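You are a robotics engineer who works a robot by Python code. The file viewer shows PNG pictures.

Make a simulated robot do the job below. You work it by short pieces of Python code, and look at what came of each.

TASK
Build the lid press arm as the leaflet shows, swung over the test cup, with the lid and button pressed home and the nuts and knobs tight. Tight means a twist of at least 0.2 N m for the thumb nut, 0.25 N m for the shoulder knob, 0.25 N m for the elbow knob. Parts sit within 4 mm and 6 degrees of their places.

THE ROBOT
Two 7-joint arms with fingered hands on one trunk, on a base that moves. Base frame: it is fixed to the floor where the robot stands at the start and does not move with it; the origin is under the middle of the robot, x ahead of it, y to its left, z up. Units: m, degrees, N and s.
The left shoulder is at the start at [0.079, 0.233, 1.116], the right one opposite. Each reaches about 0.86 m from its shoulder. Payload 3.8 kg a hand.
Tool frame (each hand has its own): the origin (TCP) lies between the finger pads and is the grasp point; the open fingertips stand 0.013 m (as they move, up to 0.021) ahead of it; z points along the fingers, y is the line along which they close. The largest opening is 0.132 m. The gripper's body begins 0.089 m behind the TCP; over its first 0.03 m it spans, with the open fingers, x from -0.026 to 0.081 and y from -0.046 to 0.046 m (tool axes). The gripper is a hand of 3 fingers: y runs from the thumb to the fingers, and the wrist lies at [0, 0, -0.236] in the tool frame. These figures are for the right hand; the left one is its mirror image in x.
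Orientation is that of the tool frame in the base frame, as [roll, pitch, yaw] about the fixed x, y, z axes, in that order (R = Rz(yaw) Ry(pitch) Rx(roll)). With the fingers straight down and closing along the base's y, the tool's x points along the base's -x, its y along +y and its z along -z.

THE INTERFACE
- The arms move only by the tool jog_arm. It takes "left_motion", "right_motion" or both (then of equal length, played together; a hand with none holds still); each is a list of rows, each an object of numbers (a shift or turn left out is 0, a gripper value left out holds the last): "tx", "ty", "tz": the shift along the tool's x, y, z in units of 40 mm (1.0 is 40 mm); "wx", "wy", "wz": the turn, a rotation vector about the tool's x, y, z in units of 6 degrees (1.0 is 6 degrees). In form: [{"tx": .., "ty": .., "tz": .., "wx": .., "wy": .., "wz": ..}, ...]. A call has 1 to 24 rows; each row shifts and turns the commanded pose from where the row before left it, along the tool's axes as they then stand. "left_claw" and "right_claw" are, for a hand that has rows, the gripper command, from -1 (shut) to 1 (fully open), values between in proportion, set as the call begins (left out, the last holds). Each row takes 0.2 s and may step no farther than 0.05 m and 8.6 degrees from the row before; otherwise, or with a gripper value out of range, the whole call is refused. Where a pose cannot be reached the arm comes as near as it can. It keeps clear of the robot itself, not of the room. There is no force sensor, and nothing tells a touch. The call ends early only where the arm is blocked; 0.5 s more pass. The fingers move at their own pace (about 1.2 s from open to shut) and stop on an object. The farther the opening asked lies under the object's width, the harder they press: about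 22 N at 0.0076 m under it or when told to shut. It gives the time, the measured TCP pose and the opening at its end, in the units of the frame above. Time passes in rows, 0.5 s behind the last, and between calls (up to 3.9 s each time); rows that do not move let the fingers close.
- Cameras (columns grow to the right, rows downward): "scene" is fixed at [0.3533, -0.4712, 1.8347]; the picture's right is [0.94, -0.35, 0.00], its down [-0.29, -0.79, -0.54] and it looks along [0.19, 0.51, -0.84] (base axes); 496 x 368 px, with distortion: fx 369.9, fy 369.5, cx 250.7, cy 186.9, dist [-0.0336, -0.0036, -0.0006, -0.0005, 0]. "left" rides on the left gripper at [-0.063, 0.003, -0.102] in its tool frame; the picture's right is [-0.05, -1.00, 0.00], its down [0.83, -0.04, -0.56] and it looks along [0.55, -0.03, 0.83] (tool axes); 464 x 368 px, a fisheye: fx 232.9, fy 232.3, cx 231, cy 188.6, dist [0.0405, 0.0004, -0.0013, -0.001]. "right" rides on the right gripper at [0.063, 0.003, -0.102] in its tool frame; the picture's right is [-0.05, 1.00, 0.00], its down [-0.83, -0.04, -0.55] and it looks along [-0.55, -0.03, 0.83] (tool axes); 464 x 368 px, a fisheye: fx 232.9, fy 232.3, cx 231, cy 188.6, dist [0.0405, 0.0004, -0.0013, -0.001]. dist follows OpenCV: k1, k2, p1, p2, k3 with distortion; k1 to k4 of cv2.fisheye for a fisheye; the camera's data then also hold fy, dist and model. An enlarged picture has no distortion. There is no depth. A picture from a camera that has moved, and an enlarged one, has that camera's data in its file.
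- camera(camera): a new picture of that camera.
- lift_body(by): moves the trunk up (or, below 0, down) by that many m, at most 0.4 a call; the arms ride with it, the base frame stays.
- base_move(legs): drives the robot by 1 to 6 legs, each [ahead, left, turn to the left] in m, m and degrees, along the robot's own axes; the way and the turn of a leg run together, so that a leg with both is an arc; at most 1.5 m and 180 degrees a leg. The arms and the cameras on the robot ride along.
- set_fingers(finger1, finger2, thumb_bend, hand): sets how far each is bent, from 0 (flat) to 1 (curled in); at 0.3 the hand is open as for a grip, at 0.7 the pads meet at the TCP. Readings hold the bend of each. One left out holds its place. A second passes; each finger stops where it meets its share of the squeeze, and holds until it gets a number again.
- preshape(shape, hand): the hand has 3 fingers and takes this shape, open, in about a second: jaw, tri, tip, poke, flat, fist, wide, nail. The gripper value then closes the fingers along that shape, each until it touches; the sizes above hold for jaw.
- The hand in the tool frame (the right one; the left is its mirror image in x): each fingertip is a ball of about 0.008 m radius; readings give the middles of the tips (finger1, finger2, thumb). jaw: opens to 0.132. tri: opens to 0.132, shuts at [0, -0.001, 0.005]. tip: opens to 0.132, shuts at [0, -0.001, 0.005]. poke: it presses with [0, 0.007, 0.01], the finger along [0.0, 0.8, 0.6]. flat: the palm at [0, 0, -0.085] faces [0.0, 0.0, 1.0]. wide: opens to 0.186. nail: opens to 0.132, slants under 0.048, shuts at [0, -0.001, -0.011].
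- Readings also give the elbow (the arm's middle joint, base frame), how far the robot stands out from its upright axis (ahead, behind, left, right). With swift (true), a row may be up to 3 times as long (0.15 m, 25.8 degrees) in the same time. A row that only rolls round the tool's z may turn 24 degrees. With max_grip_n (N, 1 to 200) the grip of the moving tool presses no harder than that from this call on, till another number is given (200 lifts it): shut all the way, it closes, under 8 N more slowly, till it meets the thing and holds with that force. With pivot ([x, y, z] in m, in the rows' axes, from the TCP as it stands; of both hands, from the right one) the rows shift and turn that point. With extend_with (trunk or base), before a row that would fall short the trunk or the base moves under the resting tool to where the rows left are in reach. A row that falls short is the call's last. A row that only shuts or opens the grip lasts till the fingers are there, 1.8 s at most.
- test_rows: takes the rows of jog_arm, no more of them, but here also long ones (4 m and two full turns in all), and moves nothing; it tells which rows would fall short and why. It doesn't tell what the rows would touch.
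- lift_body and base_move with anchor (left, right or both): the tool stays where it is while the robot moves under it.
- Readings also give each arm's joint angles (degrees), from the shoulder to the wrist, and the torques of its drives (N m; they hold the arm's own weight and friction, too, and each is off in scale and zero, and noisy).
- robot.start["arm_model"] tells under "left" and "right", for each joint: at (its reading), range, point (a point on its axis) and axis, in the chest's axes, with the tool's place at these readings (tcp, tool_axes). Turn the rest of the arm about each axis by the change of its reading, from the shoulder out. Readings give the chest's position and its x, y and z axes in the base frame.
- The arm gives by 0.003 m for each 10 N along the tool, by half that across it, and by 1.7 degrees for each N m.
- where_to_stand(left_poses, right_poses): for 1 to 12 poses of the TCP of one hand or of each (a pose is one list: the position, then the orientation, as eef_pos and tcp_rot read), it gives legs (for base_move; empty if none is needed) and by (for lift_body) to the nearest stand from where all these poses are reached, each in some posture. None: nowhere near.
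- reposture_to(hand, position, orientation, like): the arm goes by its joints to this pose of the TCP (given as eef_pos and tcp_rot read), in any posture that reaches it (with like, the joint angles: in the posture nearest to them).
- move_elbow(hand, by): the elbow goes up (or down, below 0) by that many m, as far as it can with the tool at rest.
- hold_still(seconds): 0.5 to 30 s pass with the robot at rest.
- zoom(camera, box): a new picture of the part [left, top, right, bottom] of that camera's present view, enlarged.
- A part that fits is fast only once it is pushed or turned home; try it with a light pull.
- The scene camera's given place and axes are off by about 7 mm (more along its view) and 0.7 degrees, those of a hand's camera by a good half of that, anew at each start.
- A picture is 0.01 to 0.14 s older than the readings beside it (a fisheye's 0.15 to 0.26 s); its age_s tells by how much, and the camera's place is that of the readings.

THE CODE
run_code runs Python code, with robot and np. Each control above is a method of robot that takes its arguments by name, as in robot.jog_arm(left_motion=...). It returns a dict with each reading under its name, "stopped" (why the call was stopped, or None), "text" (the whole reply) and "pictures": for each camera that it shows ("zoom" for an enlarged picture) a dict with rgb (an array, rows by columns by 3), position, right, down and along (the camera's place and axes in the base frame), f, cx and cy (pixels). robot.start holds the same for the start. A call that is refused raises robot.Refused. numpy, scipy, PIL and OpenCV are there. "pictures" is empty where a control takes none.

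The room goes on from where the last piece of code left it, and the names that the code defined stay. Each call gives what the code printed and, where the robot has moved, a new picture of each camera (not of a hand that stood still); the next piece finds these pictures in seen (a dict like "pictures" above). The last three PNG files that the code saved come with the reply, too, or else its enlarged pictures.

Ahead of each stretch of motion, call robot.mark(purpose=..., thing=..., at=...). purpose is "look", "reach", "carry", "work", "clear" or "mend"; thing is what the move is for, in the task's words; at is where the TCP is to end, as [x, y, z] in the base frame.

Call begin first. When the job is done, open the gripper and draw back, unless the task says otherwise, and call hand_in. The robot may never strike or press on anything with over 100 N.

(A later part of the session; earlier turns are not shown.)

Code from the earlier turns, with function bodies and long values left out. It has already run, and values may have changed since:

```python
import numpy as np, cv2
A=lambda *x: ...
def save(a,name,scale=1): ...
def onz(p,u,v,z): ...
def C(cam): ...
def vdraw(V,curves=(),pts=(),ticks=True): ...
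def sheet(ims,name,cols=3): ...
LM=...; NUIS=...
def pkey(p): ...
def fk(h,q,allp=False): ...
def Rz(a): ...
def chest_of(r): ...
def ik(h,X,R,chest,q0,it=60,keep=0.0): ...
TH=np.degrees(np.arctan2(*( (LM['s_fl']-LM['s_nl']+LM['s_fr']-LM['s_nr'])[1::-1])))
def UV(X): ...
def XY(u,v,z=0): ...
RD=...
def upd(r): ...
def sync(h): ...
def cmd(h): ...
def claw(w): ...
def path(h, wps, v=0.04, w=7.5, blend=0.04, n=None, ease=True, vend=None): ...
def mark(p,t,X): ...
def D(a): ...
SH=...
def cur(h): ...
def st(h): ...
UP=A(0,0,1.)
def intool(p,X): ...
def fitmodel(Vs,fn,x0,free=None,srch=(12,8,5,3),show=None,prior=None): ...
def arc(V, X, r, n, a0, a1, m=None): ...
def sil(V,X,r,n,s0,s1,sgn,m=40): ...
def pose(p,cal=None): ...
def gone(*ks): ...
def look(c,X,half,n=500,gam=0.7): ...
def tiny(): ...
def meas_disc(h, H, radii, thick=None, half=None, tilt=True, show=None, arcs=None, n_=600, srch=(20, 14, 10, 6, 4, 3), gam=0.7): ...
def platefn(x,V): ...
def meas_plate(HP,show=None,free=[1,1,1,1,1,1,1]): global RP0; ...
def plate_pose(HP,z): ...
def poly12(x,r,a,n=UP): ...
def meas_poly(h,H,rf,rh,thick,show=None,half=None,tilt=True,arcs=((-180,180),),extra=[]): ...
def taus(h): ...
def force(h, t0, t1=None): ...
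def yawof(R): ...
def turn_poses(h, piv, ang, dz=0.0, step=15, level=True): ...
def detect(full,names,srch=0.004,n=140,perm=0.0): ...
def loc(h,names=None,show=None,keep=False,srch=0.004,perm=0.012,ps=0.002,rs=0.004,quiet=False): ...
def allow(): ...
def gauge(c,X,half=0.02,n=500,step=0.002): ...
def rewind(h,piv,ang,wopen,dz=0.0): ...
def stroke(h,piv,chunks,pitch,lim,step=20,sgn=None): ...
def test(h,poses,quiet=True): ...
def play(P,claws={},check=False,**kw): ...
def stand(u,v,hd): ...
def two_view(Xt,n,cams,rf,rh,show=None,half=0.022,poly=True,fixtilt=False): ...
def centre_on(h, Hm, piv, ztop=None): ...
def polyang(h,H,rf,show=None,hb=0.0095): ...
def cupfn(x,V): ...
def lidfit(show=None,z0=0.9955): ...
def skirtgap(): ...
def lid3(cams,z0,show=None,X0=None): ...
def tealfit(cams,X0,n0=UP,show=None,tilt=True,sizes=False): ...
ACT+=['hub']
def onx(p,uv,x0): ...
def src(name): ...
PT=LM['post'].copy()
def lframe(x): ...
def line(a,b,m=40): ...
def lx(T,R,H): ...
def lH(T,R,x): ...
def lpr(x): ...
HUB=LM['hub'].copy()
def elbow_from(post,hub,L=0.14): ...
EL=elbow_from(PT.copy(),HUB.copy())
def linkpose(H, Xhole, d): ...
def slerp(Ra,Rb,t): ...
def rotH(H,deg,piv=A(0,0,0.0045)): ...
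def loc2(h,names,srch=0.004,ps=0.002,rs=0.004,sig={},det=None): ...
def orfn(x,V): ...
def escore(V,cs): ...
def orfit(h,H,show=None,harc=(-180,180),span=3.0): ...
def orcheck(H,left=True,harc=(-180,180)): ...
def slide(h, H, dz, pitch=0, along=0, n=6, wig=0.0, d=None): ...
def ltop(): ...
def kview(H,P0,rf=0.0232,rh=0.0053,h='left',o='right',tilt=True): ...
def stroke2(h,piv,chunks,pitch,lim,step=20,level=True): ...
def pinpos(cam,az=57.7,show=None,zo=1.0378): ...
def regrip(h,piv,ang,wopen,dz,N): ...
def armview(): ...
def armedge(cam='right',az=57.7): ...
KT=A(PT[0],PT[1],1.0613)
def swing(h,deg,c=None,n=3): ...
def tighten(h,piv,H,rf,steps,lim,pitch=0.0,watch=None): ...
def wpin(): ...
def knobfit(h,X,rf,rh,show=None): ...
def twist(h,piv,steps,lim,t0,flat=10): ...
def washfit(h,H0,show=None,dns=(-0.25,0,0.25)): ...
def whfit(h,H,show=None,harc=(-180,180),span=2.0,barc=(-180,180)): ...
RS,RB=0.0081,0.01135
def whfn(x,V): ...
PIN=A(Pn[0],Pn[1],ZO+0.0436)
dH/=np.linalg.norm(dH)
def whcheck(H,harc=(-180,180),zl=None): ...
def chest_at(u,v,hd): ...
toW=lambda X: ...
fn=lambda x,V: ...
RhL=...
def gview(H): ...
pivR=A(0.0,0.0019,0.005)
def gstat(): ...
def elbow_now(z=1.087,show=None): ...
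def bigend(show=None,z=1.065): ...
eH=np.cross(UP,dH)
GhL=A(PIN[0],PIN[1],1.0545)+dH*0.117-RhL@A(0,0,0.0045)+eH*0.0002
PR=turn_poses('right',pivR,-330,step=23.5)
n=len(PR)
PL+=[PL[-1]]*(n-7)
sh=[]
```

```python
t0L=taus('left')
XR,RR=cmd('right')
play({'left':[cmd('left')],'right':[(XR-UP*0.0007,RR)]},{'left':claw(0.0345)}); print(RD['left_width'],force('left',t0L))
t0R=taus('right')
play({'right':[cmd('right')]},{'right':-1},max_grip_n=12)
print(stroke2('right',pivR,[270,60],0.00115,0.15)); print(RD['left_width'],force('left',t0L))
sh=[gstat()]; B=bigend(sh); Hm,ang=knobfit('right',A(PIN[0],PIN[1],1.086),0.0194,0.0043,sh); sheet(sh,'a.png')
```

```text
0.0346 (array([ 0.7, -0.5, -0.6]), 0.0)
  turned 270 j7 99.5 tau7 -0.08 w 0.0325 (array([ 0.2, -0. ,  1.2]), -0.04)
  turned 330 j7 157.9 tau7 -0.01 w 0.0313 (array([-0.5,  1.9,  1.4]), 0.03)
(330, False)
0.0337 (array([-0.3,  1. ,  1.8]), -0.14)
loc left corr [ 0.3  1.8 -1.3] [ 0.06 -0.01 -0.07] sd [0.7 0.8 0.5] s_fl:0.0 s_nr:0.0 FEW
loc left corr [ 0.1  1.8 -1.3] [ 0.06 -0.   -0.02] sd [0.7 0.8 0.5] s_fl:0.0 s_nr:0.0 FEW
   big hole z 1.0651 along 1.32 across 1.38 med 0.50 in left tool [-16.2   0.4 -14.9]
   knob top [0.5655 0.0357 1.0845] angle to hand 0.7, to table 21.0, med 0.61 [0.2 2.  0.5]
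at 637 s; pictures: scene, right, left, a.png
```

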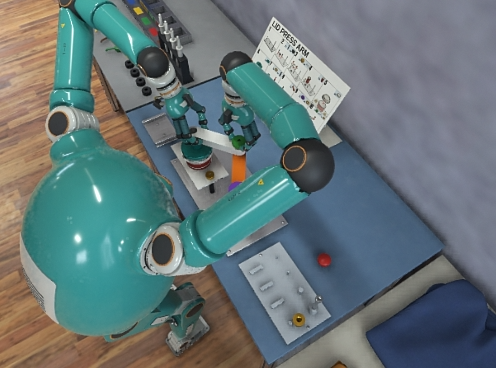

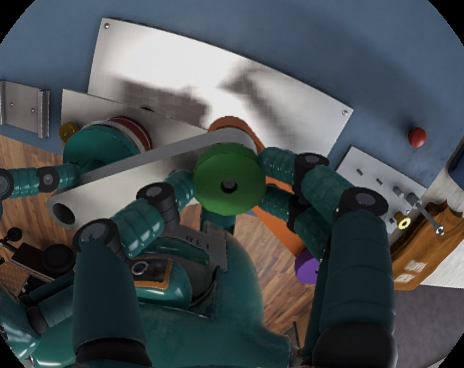

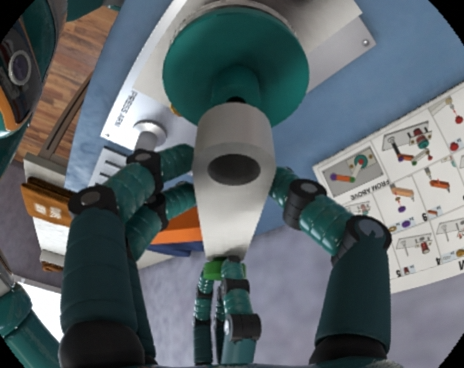

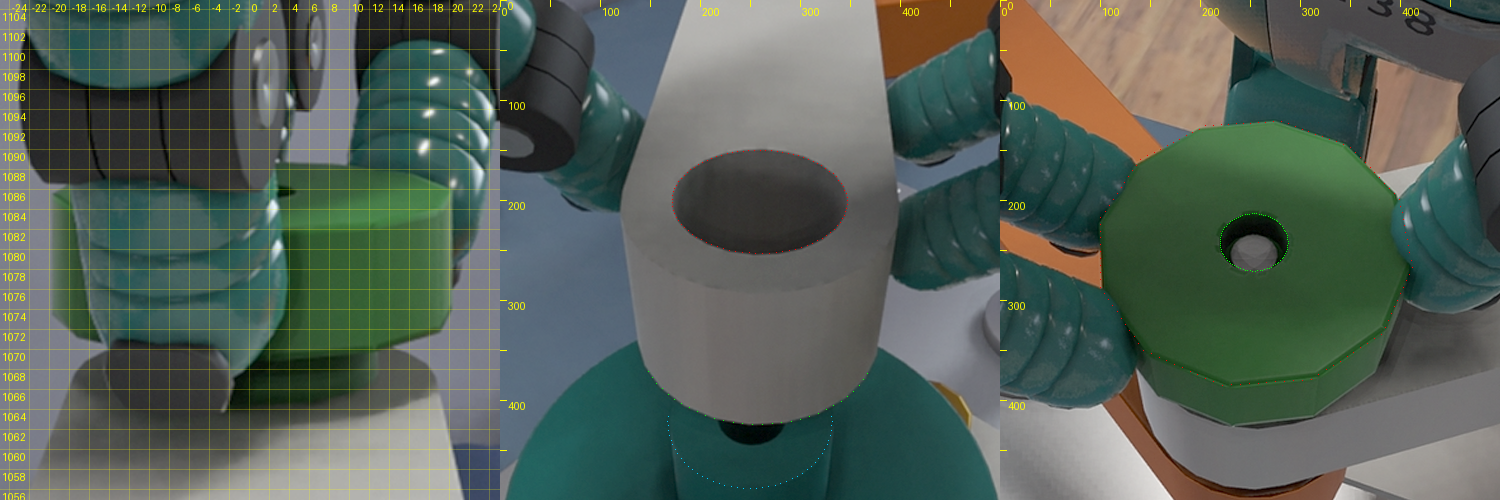

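```python
code='''
def bigend(show=None,z=1.066,cam='left',quiet=False):
    loc(cam,keep=False,quiet=True); B=A(HUB[0],HUB[1],z); V=look(cam,B-UP*0.022,0.04,n=600)
    fn=lambda x,V:[arc(V,x[:3],RB,UP,-180,180),arc(V,x[:3]-UP*0.024,0.0179,UP,-60,60)]
    rs=[fitmodel([V],fn,[*(B+UP*dz)],srch=(22,14,8,5,3)) for dz in (-0.003,0,0.003)]
    x,m=max(rs,key=lambda r:escore(V,fn(r[0],V)))
    fh=lambda y,V:[arc(V,y[:3],0.014,UP,-85,85),arc(V,y[:3],0.0057,UP,-65,65),sil(V,y[:3],0.014,UP,0.002,0.014,1),sil(V,y[:3],0.014,UP,0.002,0.014,-1)]
    y,mh=fitmodel([V],fh,[*HUB],free=[1,1,0],srch=(14,8,5,3))
    if show is not None: show.append(vdraw(V,fn(x,V)+fh(y,V)))
    ob=x-y; print('   big hole z %.4f along %.2f across %.2f med %.2f %.2f'%(x[2],ob@dH*1000,ob@np.cross(UP,dH)*1000,m,mh),'hub shift',(UV(y-HUB)*1000).round(1)[:2],'in tool',intool(C(cam),x).round(1)); return ob,x
'''
exec(code); open('lib12.py','a').write(code)
rewind('right',pivR,330,0.052,-0.0010)
sh=[]; Hm,ang=knobfit('right',A(PIN[0],PIN[1],1.086),0.0194,0.0043,sh); ob,B=bigend(sh); sh.append(gstat()); sheet(sh,'a.png'); st('right')
```

```text
knob top [0.5669 0.0358 1.0846] angle to hand 4.3, to table 24.6, med 0.29 [-0.3  0.8 -0.5]
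loc left corr [-1.3  0.8  0.1] [-0.    0.03  0.15] sd [0.7 0.8 0.5] s_fl:0.0 s_nr:0.0 FEW
   big hole z 1.0663 along 1.62 across 1.06 med 0.27 0.26 hub shift [-0.4 -0.5] in tool [-16.    0.4 -15.9]
loc left corr [-1.3  0.8  0.1] [-0.    0.03  0.15] sd [0.7 0.8 0.5] s_fl:0.0 s_nr:0.0 FEW
right t 640.9 uvz [0.5674 0.0365 1.0841] rpy [179.9   0.   -9.6] | meas-cmd mm [-0.3 -1.7 -5.2] deg [-0.08  0.04  0.35] | w 0.0511
   q [123.9, 54.0, -58.8, 110.3, 115.7, -105.3, -158.2] tau [18.46, 1.72, 3.64, -2.73, -0.03, -0.08, 0.08] elbow [ 0.604 -0.249  1.232] tips [[11.9, 33.1, 5.2], [-11.4, 34.0, 5.5], [0.0, -34.4, 5.3]]
at 641 s; pictures: scene, right, a.png
```

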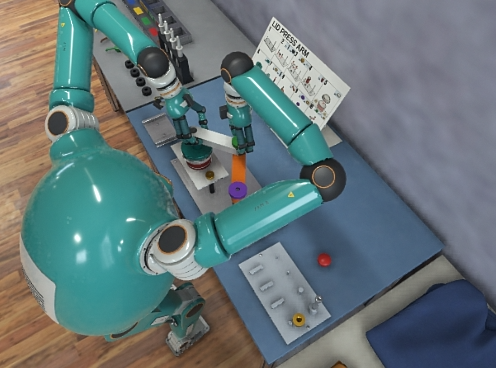

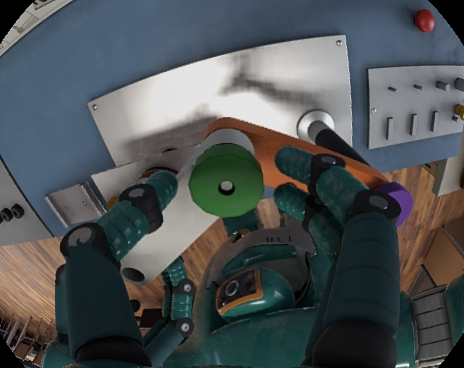

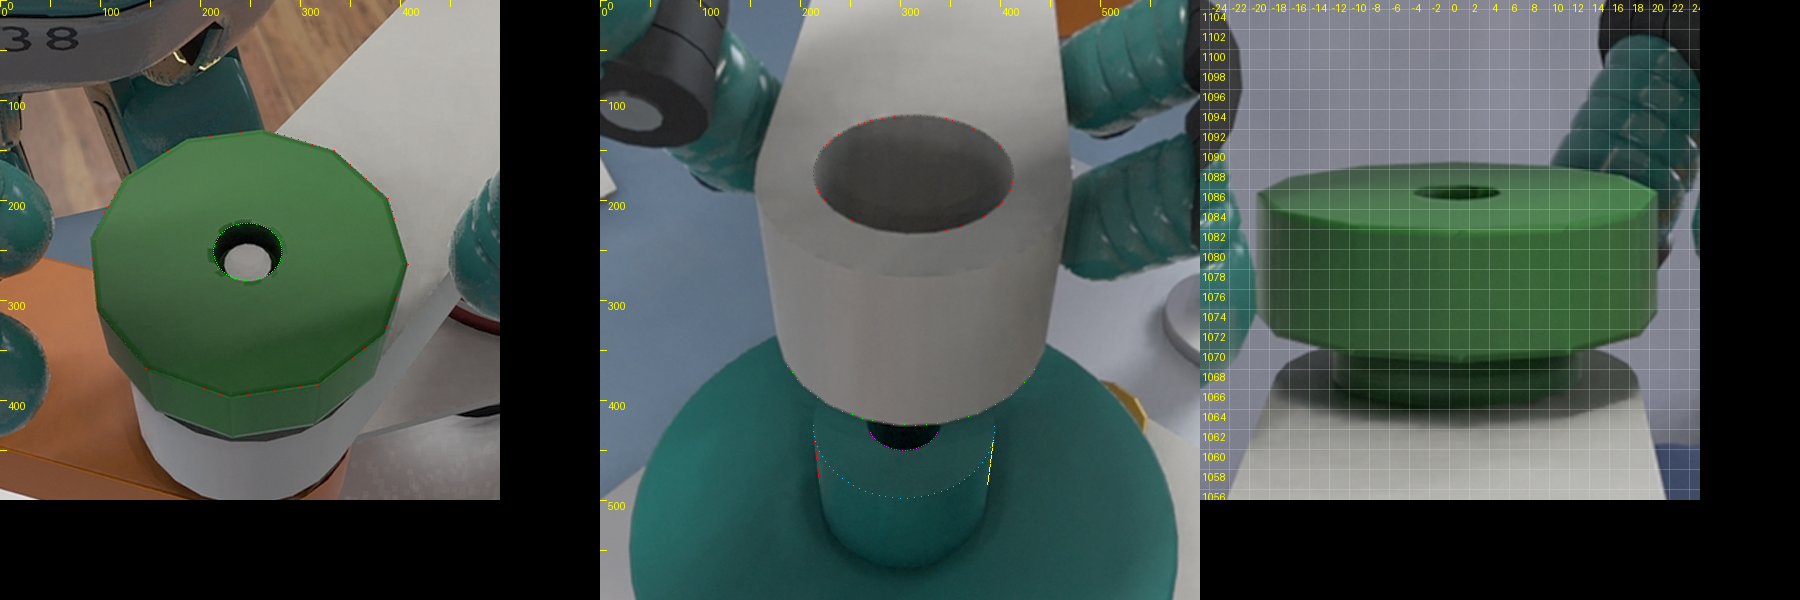

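```python
XR,RR=cmd('right'); tCW=XY(np.cos(np.radians(-32)),np.sin(np.radians(-32)),0)
play({'right':[(XR+tCW*0.0008-UP*0.0005,Rz(2)@RR)]})
t0R=taus('right')
play({'right':[cmd('right')]},{'right':-1},max_grip_n=18); print(RD['right_width'],force('right',t0R))
pivR=A(0.0,0.0018,0.005)
def tighten2(h,piv,t0,lim=0.42,first=(),maxtot=300,flat=11):
    sg=-1 if h=='left' else 1; idle=-0.05 if h=='left' else 0.0; tot=0; tq=0; first=list(first)
    while tot<maxtot:
        a=first.pop(0) if first and tq<0.1 else (15 if tq<0.1 else 8 if tq<0.2 else 5)
        play({h:turn_poses(h,piv,a,dz=-0.0006*a/360,step=15)}); t=taus(h); F=force(h,t0); tot+=a; tq=sg*(t[6]-idle)
        print('t',RD['time_s'],'turned',tot,'j7',RD[h+'_joint angles'][6],'twist %.2f'%tq,F,'w',RD[h+'_width'])
        if tq>lim: return 'tight',tot
        if np.hypot(*F[0][:2])>flat: return 'side load',tot
    return 'open',tot
print(tighten2('right',pivR,t0R,first=(60,30,30),maxtot=240))
sh=[]; Hm,ang=knobfit('right',A(PIN[0],PIN[1],1.085),0.0194,0.0043,sh); ob,B=bigend(sh); print(force('left',t0L)); sheet(sh,'a.png')
```

```text
0.0323 (array([-0.6,  1.1,  0.2]), -0.0)
t 644.7 turned 60 j7 -103.5 twist -0.03 (array([-1.5,  0.5, -2.4]), -0.06) w 0.0321
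t 645.6 turned 90 j7 -75.1 twist -0.03 (array([ 0.4,  1.7, -3. ]), -0.05) w 0.0321
t 646.5 turned 120 j7 -46.8 twist 0.08 (array([ 1.5,  2.9, -2.7]), 0.05) w 0.0304
t 647.2 turned 135 j7 -32.2 twist 0.04 (array([0.9, 1. , 2.6]), 0.02) w 0.0279
t 648.0 turned 150 j7 -18.4 twist 0.09 (array([-1.7,  0.9,  2.7]), 0.07) w 0.0267
t 648.8 turned 165 j7 -4.3 twist 0.09 (array([-0.8, -0.1,  2. ]), 0.07) w 0.0265
t 649.6 turned 180 j7 9.6 twist 0.14 (array([ 0.1, -0.5,  2.3]), 0.13) w 0.0265
t 650.4 turned 188 j7 17.3 twist 0.09 (array([-0.3, -0.8,  1.8]), 0.08) w 0.0264
t 651.3 turned 203 j7 31.0 twist 0.15 (array([ 0.1, -0.3,  0.8]), 0.14) w 0.0263
t 652.1 turned 211 j7 38.7 twist 0.20 (array([ 0. , -2.1,  0.7]), 0.2) w 0.0262
t 652.9 turned 216 j7 43.6 twist 0.21 (array([-0.4, -2.3,  1.9]), 0.21) w 0.0263
t 653.7 turned 221 j7 48.2 twist 0.24 (array([ 0.1, -2.9,  1.8]), 0.24) w 0.0262
t 654.7 turned 226 j7 52.7 twist 0.25 (array([ 0.2, -3. ,  1.6]), 0.25) w 0.0262
t 655.4 turned 231 j7 57.4 twist 0.26 (array([ 0.6, -1.7,  2.4]), 0.26) w 0.026
t 656.1 turned 236 j7 62.2 twist 0.27 (array([ 0.1, -3.4,  3.2]), 0.27) w 0.026
t 656.9 turned 241 j7 68.3 twist 0.21 (array([ 1.3, -4.1,  2.1]), 0.2) w 0.0259
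('open', 241)
   knob top [0.5669 0.0365 1.0908] angle to hand -13.2, to table 8.4, med 0.96 [ 2.6  3.4 -3.7]
   big hole z 1.0682 along -0.14 across 0.57 med 0.51 0.74 hub shift [ 1.5 -1.6] in tool [-13.3  -0.2 -16.5]
(array([ 2. ,  2.3, -1.8]), -0.0)
at 677 s; pictures: scene, right, a.png
```

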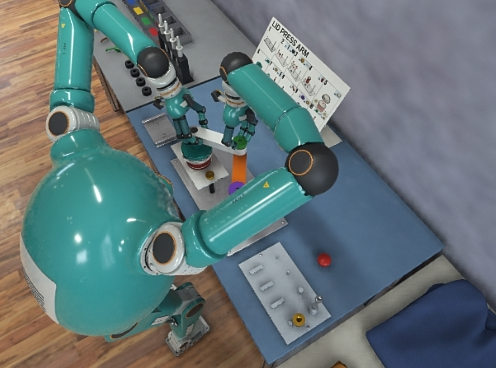

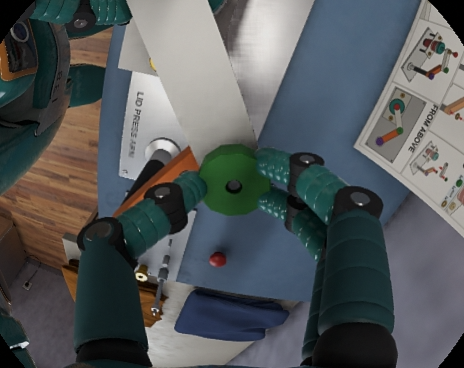

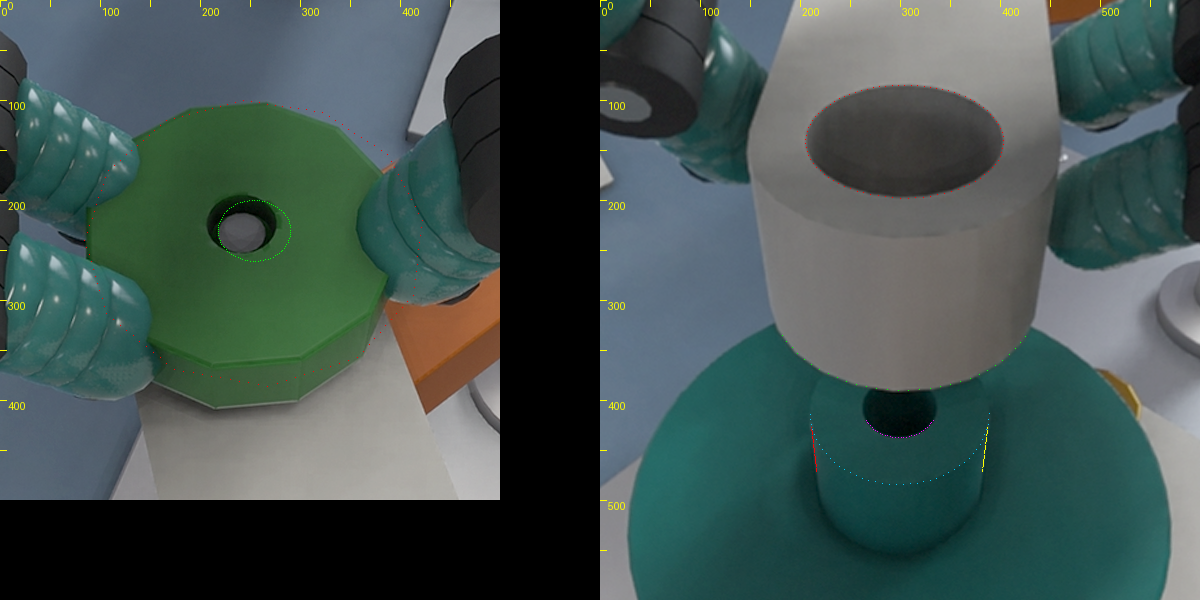

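```python
print(twist('right',pivR,[12,12,10,10,8,8,8,8],0.41,t0R,flat=11)); print(force('left',t0L),RD['right_fingertips'])
sh=[look('right',A(PIN[0],PIN[1],1.085),0.032)['rgb']]; sheet(sh,'a.png')
```

```text
t 681.8 turned 12 j7 79.1 twist 0.54 (array([-1.2, -1.6,  4.4]), 0.53) w 0.0268
tight
(array([ 5.8,  2.8, -0.1]), 0.01) [[0.0117, 0.0219, 0.0043], [-0.0118, 0.0231, 0.0051], [-0.0001, -0.0197, 0.0032]]
at 682 s; pictures: scene, right, left, a.png
```

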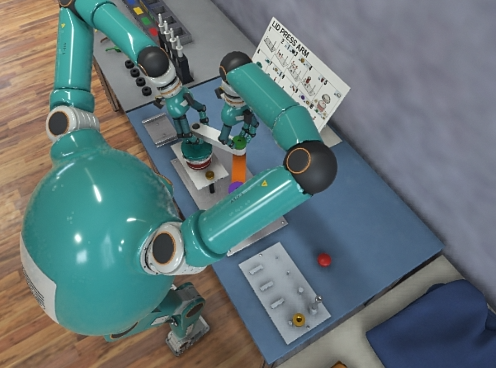

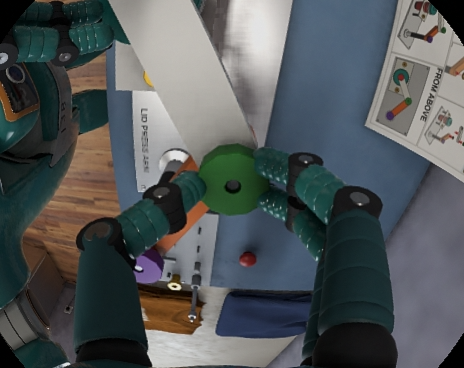

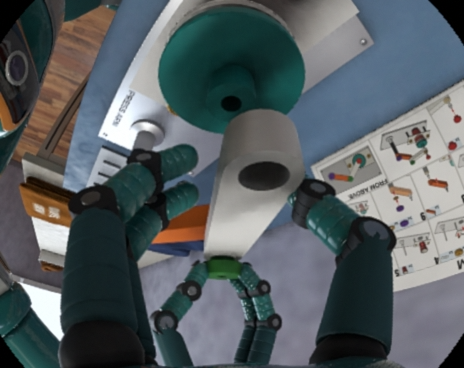

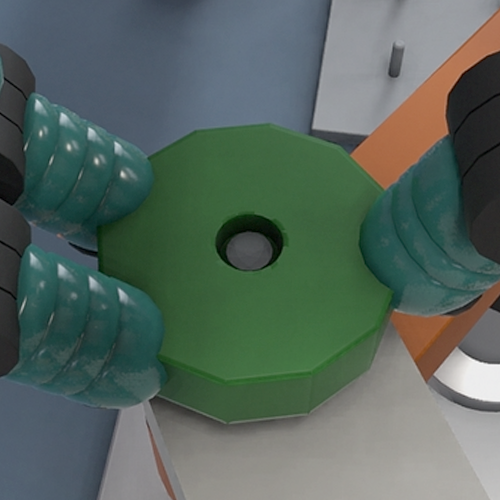

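```python
st('right'); st('left'); print(force('right',t0R),force('left',t0L))
loc('right',keep=False); loc('left',keep=False)
sh=[]
p=C('left'); Bg=onz(p,263,176,1.067); print('big hole approx',UV(Bg),((Bg-HUB)@dH*1000).round(1),((Bg-HUB)@eH*1000).round(1))
HG3,XK,nK,V=meas_poly('right',(A(0.0,0.0018,0.0),A(0,0,-1.)),0.0194,0.0043,0.018,show=sh,tilt=False,half=0.034)
print('elbow az %.2f radius %.1f to hub %.1f'%(np.degrees(np.arctan2(*UV(XK-PT)[1::-1])),np.linalg.norm((XK-PT)[:2])*1000,np.linalg.norm((XK-HUB)[:2])*1000))
sh.append(gstat()); sh.append(look('right',KT,0.035)['rgb']); sheet(sh,'a.png')
```

```text
right t 681.8 uvz [0.5615 0.0376 1.0861] rpy [-179.8    0.   100.7] | meas-cmd mm [-4.8  1.8 -2.4] deg [-0.09  0.23  1.67] | w 0.0268
   q [151.5, 59.8, -94.1, 111.0, 129.0, -85.1, 79.1] tau [14.16, 0.6, 1.96, -4.11, -0.1, 0.07, 0.54] elbow [ 0.541 -0.262  1.33 ] tips [[11.7, 21.9, 4.3], [-11.8, 23.1, 5.1], [-0.1, -19.7, 3.2]]
left t 681.8 uvz [0.4995 0.1323 1.0598] rpy [-179.6  -25.3  -53.2] | meas-cmd mm [2.6 0.9 1.2] deg [-0.   -0.44  0.21] | w 0.0381
   q [146.0, 75.0, -86.7, 137.3, -65.6, 59.3, 118.1] tau [7.97, -1.41, 5.48, -1.32, 1.15, -0.78, -0.06] elbow [0.346 0.494 1.298] tips [[-12.2, 25.0, 5.1], [12.0, 25.5, 5.8], [0.3, -33.2, 5.0]]
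(array([-1.2, -1.6,  4.4]), 0.53) (array([ 5.8,  2.8, -0.1]), 0.01)
loc right corr [ 1.7 -0.8 -0.9] [ 0.   -0.04 -0.09] sd [0.9 0.5 1.1] s_nr:0.0 bush:0.0 FEW
loc left corr [-1.1  0.   0.1] [0.   0.05 0.03] sd [0.6 0.8 0.5] s_fl:0.0 s_nr:0.0 s_fr:0.0 
big hole approx [0.498  0.1549 1.067 ] -1.9 -14.6
top [0.5618 0.0395 1.0867] tilt [0.21 0.09] med 0.46 ang 25.4
  in tool [ 1.9  0.6 -0.7] [ 0.  0. -1.]
elbow az 60.97 radius 140.1 to hub 132.6
at 739 s; pictures: a.png
```

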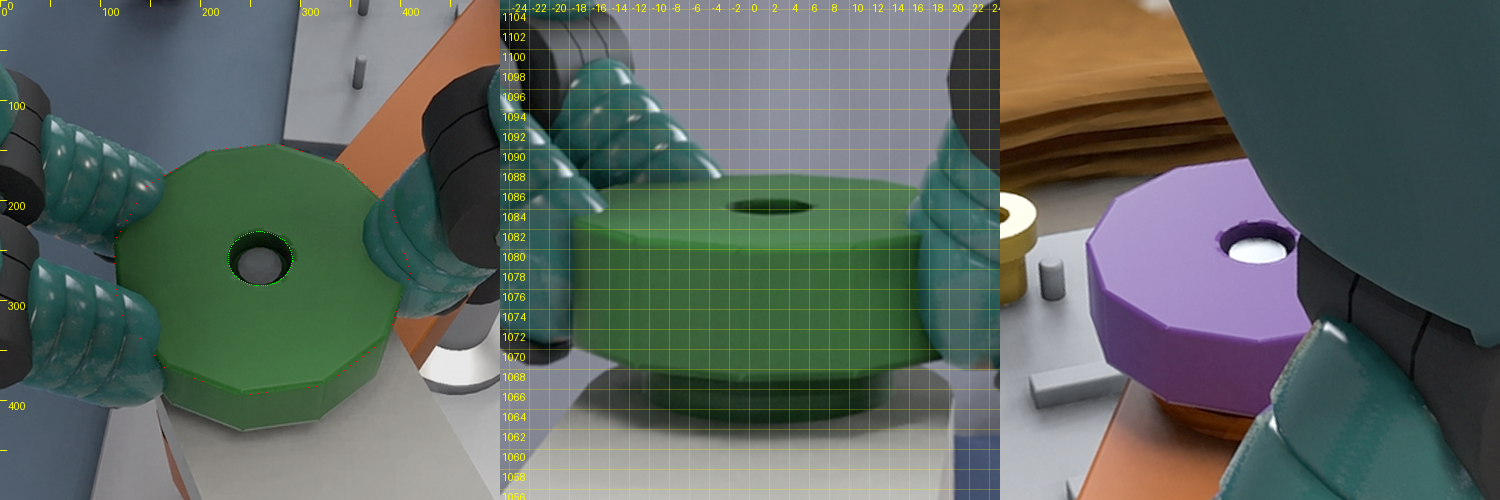

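```python
mark('mend','white forearm',cmd('left')[0])
play({'left':[cmd('left')]},{'left':-1},max_grip_n=20)
print(RD['left_width'],RD['left_fingertips'],force('left',t0L),'tauR',taus('right')[6],force('right',t0R))
def bigend(show=None,z=1.066,cam='left',g=(0,0)):
    loc(cam,keep=False,quiet=True); B=A(HUB[0],HUB[1],z)+dH*g[0]+eH*g[1]; V=look(cam,(B+HUB)/2+UP*0.002,0.042,n=600)
    fn=lambda x,V:[arc(V,x[:3],RB,UP,-180,180),arc(V,x[:3]-UP*0.024,0.0179,UP,-60,60)]
    rs=[fitmodel([V],fn,[*(B+UP*dz+eH*de)],srch=(22,14,8,5,3)) for dz in (-0.002,0.002) for de in (-0.004,0,0.004)]
    x,m=max(rs,key=lambda r:escore(V,fn(r[0],V)))
    fh=lambda y,V:[arc(V,y[:3],0.014,UP,-85,85),arc(V,y[:3],0.0057,UP,-65,65),sil(V,y[:3],0.014,UP,0.002,0.014,1),sil(V,y[:3],0.014,UP,0.002,0.014,-1)]
    y,mh=fitmodel([V],fh,[*HUB],free=[1,1,0],srch=(14,8,5,3))
    if show is not None: show.append(vdraw(V,fn(x,V)+fh(y,V)))
    ob=x-y; print('   big hole z %.4f along %.2f across %.2f med %.2f %.2f'%(x[2],ob@dH*1000,ob@eH*1000,m,mh),'hub shift',(UV(y-HUB)*1000).round(1)[:2],'in tool',intool(C(cam),x).round(1)); return ob,x
sh=[]; ob,B=bigend(sh,g=(0,-0.008)); sh.append(look('scene',A(EL[0],EL[1],1.06),0.13,n=600)['rgb']); sheet(sh,'a.png')
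```

```text
0.031 [[-0.0117, 0.0072, 0.0057], [0.0118, 0.0082, 0.0061], [0.0003, -0.0415, 0.004]] (array([ 1.9, -0.2, -0.3]), -0.26) tauR 0.25 (array([-2.9,  2.9,  1.5]), 0.24)
loc left corr [ 1.9 -0.2 -1.9] [ 0.1  -0.03  0.01] sd [0.8 0.8 0.9] s_fl:0.0 bush:0.0 FEW
   big hole z 1.0708 along 9.32 across -3.31 med 0.82 0.63 hub shift [ 0.8 -1. ] in tool [-20.7  -4.6 -21.5]
at 747 s; pictures: scene, right, left, a.png
```

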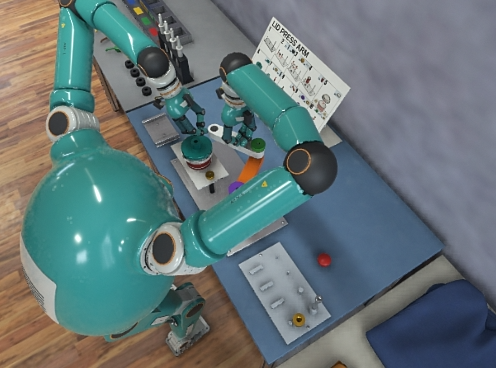

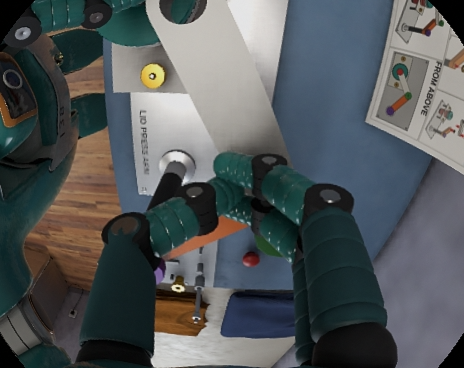

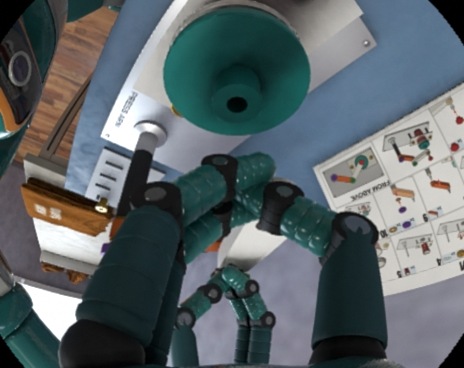

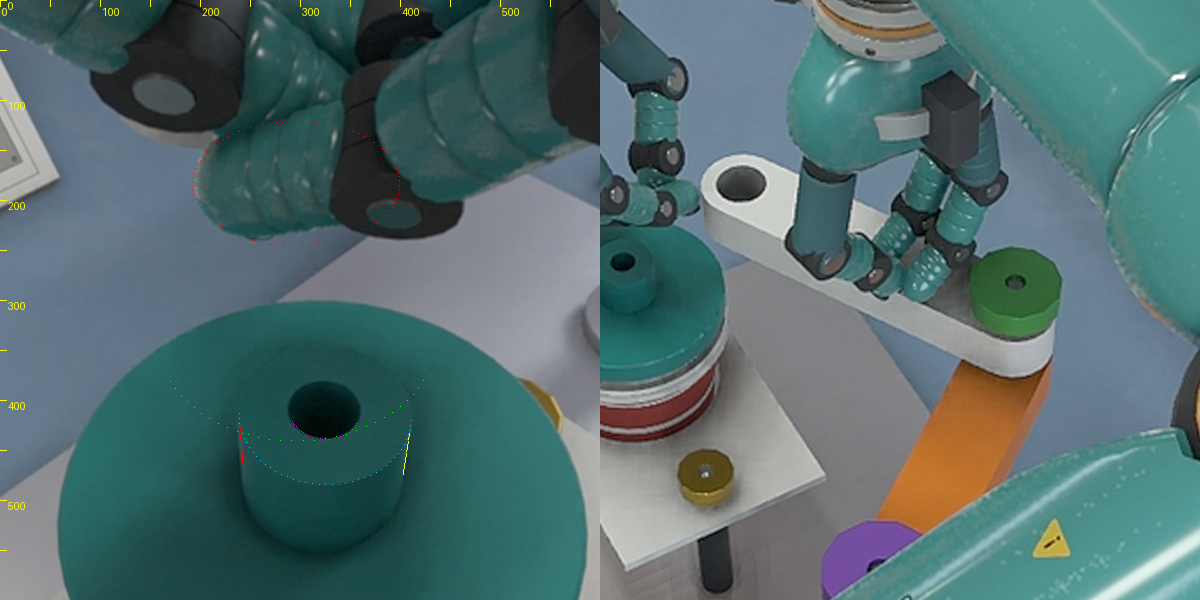

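```python
mark('mend','lid press arm',cmd('right')[0]+UP*0.03)
sync('right'); sync('left'); XR,RR=cmd('right'); XL,RL=cmd('left')
play({'right':path('right',[(XR+UP*0.03,RR)],n=3),'left':path('left',[(XL+UP*0.03,RL)],n=3)})
play({'right':[cmd('right')],'left':[cmd('left')]},{'right':claw(0.056),'left':claw(0.056)},max_grip_n=12)
upd(robot.hold_still(seconds=0.5)); st('right'); st('left')
sheet([look('scene',A(EL[0],EL[1],1.06),0.16,n=800)['rgb']],'a.png')
```

```text
right t 749.9 uvz [0.5647 0.0343 1.1141] rpy [179.9   0.1  99.2] | meas-cmd mm [ 1.  -0.2 -1.8] deg [-0.01 -0.12  0.08] | w 0.0552
   q [151.2, 60.0, -89.8, 107.9, 129.9, -90.1, 80.4] tau [16.23, 0.64, 2.9, -4.22, -0.01, 0.02, -0.01] elbow [ 0.54  -0.264  1.333] tips [[12.5, 35.8, 5.4], [-11.8, 36.5, 4.3], [-0.5, -36.9, 4.1]]
left t 749.9 uvz [0.4975 0.1305 1.0891] rpy [-180.   -25.   -53.1] | meas-cmd mm [ 1.4 -0.7 -0.9] deg [-0.14 -0.01  0.07] | w 0.0553
   q [148.2, 75.2, -84.1, 134.0, -60.2, 62.9, 115.6] tau [7.92, 0.0, 5.28, -2.87, -0.15, -0.28, -0.04] elbow [0.343 0.494 1.308] tips [[-12.0, 35.7, 5.8], [11.2, 36.0, 5.0], [0.1, -37.1, 3.9]]
at 750 s; pictures: scene, right, left, a.png
```

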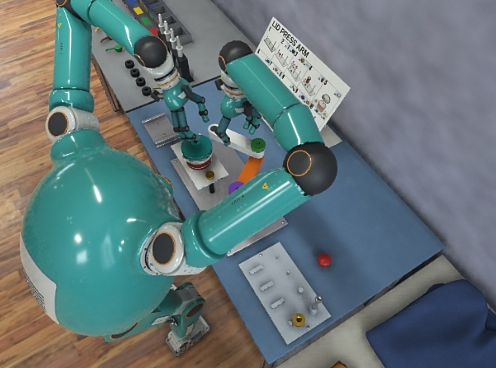

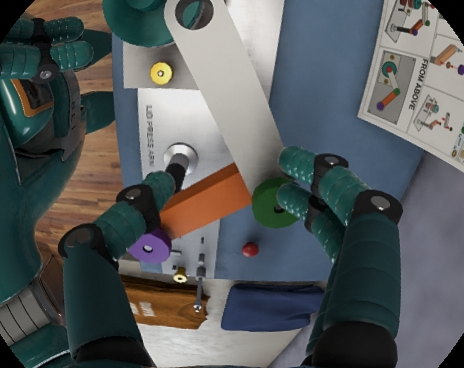

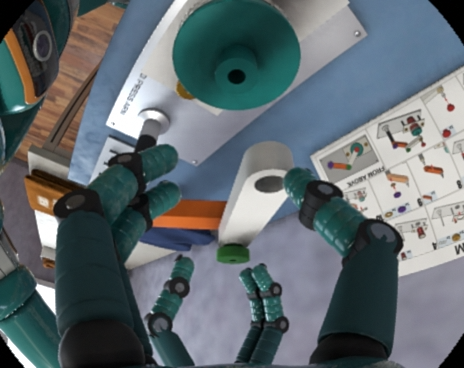

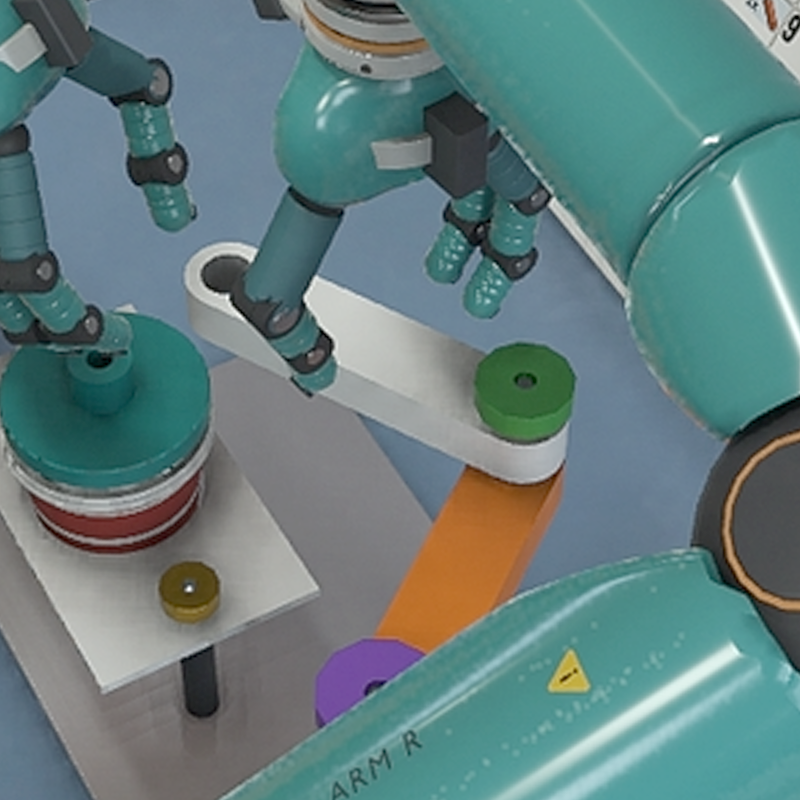

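```python
ACT.append('hub') if 'hub' not in ACT else None
ACT.append('t1') if 't1' not in ACT else None
loc('right',keep=False); loc('left',keep=False); sh=[]
p=C('right'); Kg=onz(p,279,209,1.0853); Bg=onz(p,194,12,1.0673); print(UV(Kg),UV(Bg))
def knobfit2(cams,X,rf,rh,show=None,fixz=False):
    Vs=[look(c,X,rf*1.6,n=500) for c in cams]; n=UP
    fn=lambda x,V:[poly12(x[:3],rf,np.degrees(x[3]),n),arc(V,x[:3],rh,n,-180,180)]
    best=None
    for dz in ((0,) if fixz else (-0.002,0,0.002)):
        for a in (0,7.5,15,22.5):
            x,m=fitmodel(Vs,fn,[*(X+UP*dz),np.radians(a)],free=[1,1,not fixz,1],srch=(14,8,5,3)); s=sum(escore(V,fn(x,V)) for V in Vs)
            if best is None or s>best[0]: best=(s,x,m)
    s,x,m=best
    if show is not None: show+=[vdraw(V,fn(x,V)) for V in Vs]
    print('   knob top',UV(x[:3]),'angle to table %.1f med %.2f'%((np.degrees(x[3])-TH)%30,m)); return x[:3],(np.degrees(x[3])-TH)%30
Kn,aGn=knobfit2(['scene'],Kg,0.0194,0.0043,sh,fixz=True)
Kn2,_=knobfit2(['right'],Kg,0.0194,0.0043,sh,fixz=True)
Kp,aPn=knobfit2(['right'],KT,0.0232,0.0053,sh,fixz=True)
azO=np.degrees(np.arctan2(*UV(Kn-PT)[1::-1])); azWh=np.degrees(np.arctan2(*UV(Bg-Kn)[1::-1])); print('orange',azO,np.linalg.norm((Kn-PT)[:2]),'white',azWh,np.linalg.norm((Bg-Kn)[:2]))
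sheet(sh,'a.png')
```

```text
loc right corr [-1.  -0.2 -0.4] [0.02 0.01 0.  ] sd [0.6 0.4 1. ] bush:0.0 stR:0.0 FEW
loc left corr [-1.2  0.4 -1.3] [0.   0.03 0.  ] sd [0.3 0.2 0.3] s_fl:0.0 s_nr:0.1 s_fr:0.0 stR:0.1 hub:0.1 
[0.6052 0.0011 1.0853] [0.5367 0.1226 1.0673]
   knob top [0.6059 0.0014 1.0853] angle to table 19.8 med 0.54
   knob top [0.6056 0.0016 1.0853] angle to table 20.1 med 0.75
   knob top [ 0.4937 -0.0829  1.0613] angle to table 29.9 med 0.28
orange 36.9798125620787 0.14031606861950316 white 119.7298084286038 0.13957828521096488
at 750 s; pictures: a.png
```

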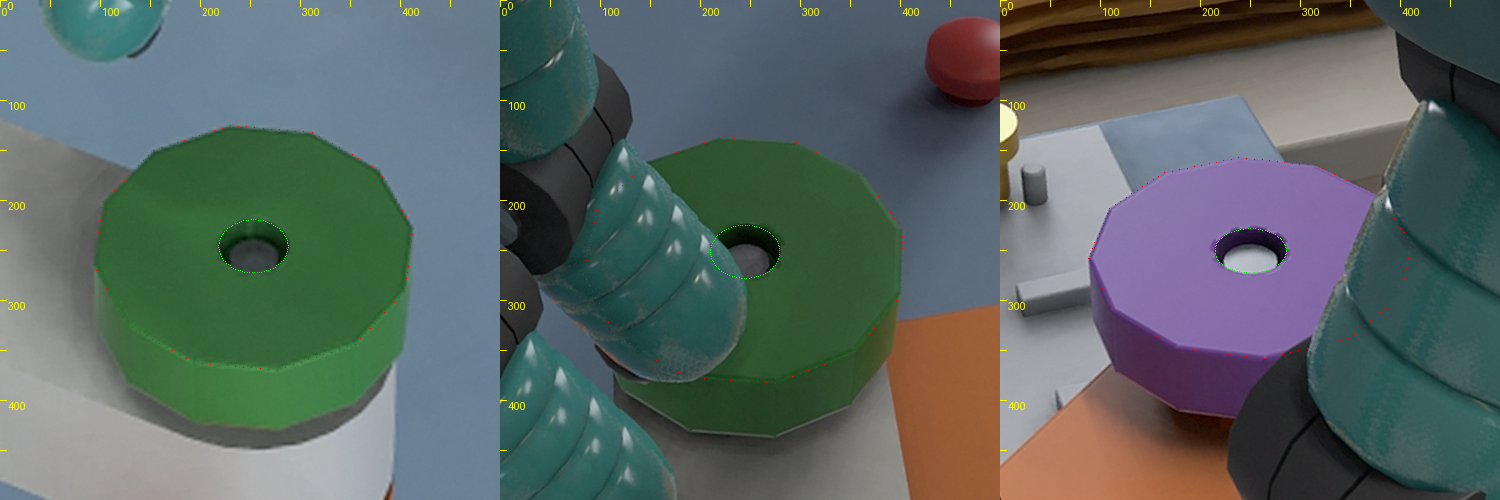

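```python
oS=pose(C('scene'))[0]; print(UV(oS))
def segd(a,b,c,d):
    s=np.linspace(0,1,40)[:,None]; P=a+s*(b-a); Q_=c+s*(d-c); return np.linalg.norm(P[:,None]-Q_[None],axis=2).min()
ch=chest_of(RD); qR=RD['right_joint angles']
for u,v,z,yw in [(0.70,-0.14,1.10,120),(0.72,-0.16,1.05,120),(0.72,-0.2,1.0,130),(0.68,-0.22,1.05,140),(0.66,-0.25,1.05,160),(0.75,-0.1,1.05,120)]:
    q,e,el=ik('right',XY(u,v,z),D(yw),ch,qR); T,RT,Pj,AX=fk('right',q,True); Pj=ch[0]+Pj@ch[1].T
    segs=[(Pj[1],Pj[3]),(Pj[3],Pj[5]),(Pj[5],XY(u,v,z))]
    print((u,v,z,yw),q.round(0),UV(el).round(2),[round(min(segd(a,c,oS,K_) for a,c in segs),3) for K_ in (KT,Kn,A(EL[0],EL[1],1.085))])
tiny()
```

```text
[ 0.2509 -0.5308  1.8452]
(0.7, -0.14, 1.1, 120) [ 139.   81.  -91.   97.  117. -101.   29.] [ 0.53 -0.37  1.27] [np.float64(0.108), np.float64(0.151), np.float64(0.185)]
(0.72, -0.16, 1.05, 120) [134.  83. -93.  98. 114. -95.  25.] [ 0.53 -0.39  1.25] [np.float64(0.117), np.float64(0.172), np.float64(0.208)]
(0.72, -0.2, 1.0, 130) [129.  89. -95. 103. 110. -89.  11.] [ 0.51 -0.41  1.23] [np.float64(0.133), np.float64(0.197), np.float64(0.226)]
(0.68, -0.22, 1.05, 140) [133.  96. -91. 108. 113. -97.   3.] [ 0.48 -0.44  1.24] [np.float64(0.142), np.float64(0.178), np.float64(0.214)]
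(0.66, -0.25, 1.05, 160) [132. 102. -89. 112. 113. -99. -19.] [ 0.45 -0.46  1.23] [np.float64(0.152), np.float64(0.182), np.float64(0.217)]
(0.75, -0.1, 1.05, 120) [134.  71. -93.  88. 114. -94.  26.] [ 0.56 -0.33  1.26] [np.float64(0.092), np.float64(0.161), np.float64(0.18)]
at 750 s; pictures: none, as the robot has not moved
```

View leaflet.png

```text
The path leaflet.png is not an absolute path, it should start with `/`. Maybe you meant /leaflet.png?
```

```python
import inspect
import os
ps=C('scene'); pl=C('left'); pr=C('right')
X0=XY(0.54,0.04,1.06)
V=look('scene',X0,0.2,n=900)
save(V['rgb'],'a.png')
sheet([cv2.resize(pl['rgb'],None,fx=2,fy=2,interpolation=cv2.INTER_CUBIC),cv2.resize(pr['rgb'],None,fx=2,fy=2,interpolation=cv2.INTER_CUBIC)],'b.png',2)
st('left'); st('right')
print(UV(PT),UV(HUB),UV(EL))
```

```text
left t 749.9 uvz [0.4963 0.1308 1.0877] rpy [180.  -25.  -53.1] | meas-cmd mm [ 0.2 -0.3 -2.3] deg [-0.14  0.02  0.07] | w 0.0553
   q [148.2, 75.2, -84.1, 134.0, -60.2, 62.9, 115.6] tau [7.92, 0.0, 5.28, -2.87, -0.15, -0.28, -0.04] elbow [0.343 0.494 1.308] tips [[-12.0, 35.7, 5.8], [11.2, 36.0, 5.0], [0.1, -37.1, 3.9]]
right t 749.9 uvz [0.5637 0.0341 1.1137] rpy [179.9   0.1  99.2] | meas-cmd mm [-0.  -0.4 -2.2] deg [ 0.01 -0.1   0.08] | w 0.0552
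   q [151.2, 60.0, -89.8, 107.9, 129.9, -90.1, 80.4] tau [16.23, 0.64, 2.9, -4.22, -0.01, 0.02, -0.01] elbow [ 0.54  -0.264  1.333] tips [[12.5, 35.8, 5.4], [-11.8, 36.5, 4.3], [-0.5, -36.9, 4.1]]
[ 0.4938 -0.083   1.0594] [0.4851 0.1477 1.0179] [0.5686 0.0353 1.0594]
at 750 s; pictures: a.png, b.png
```

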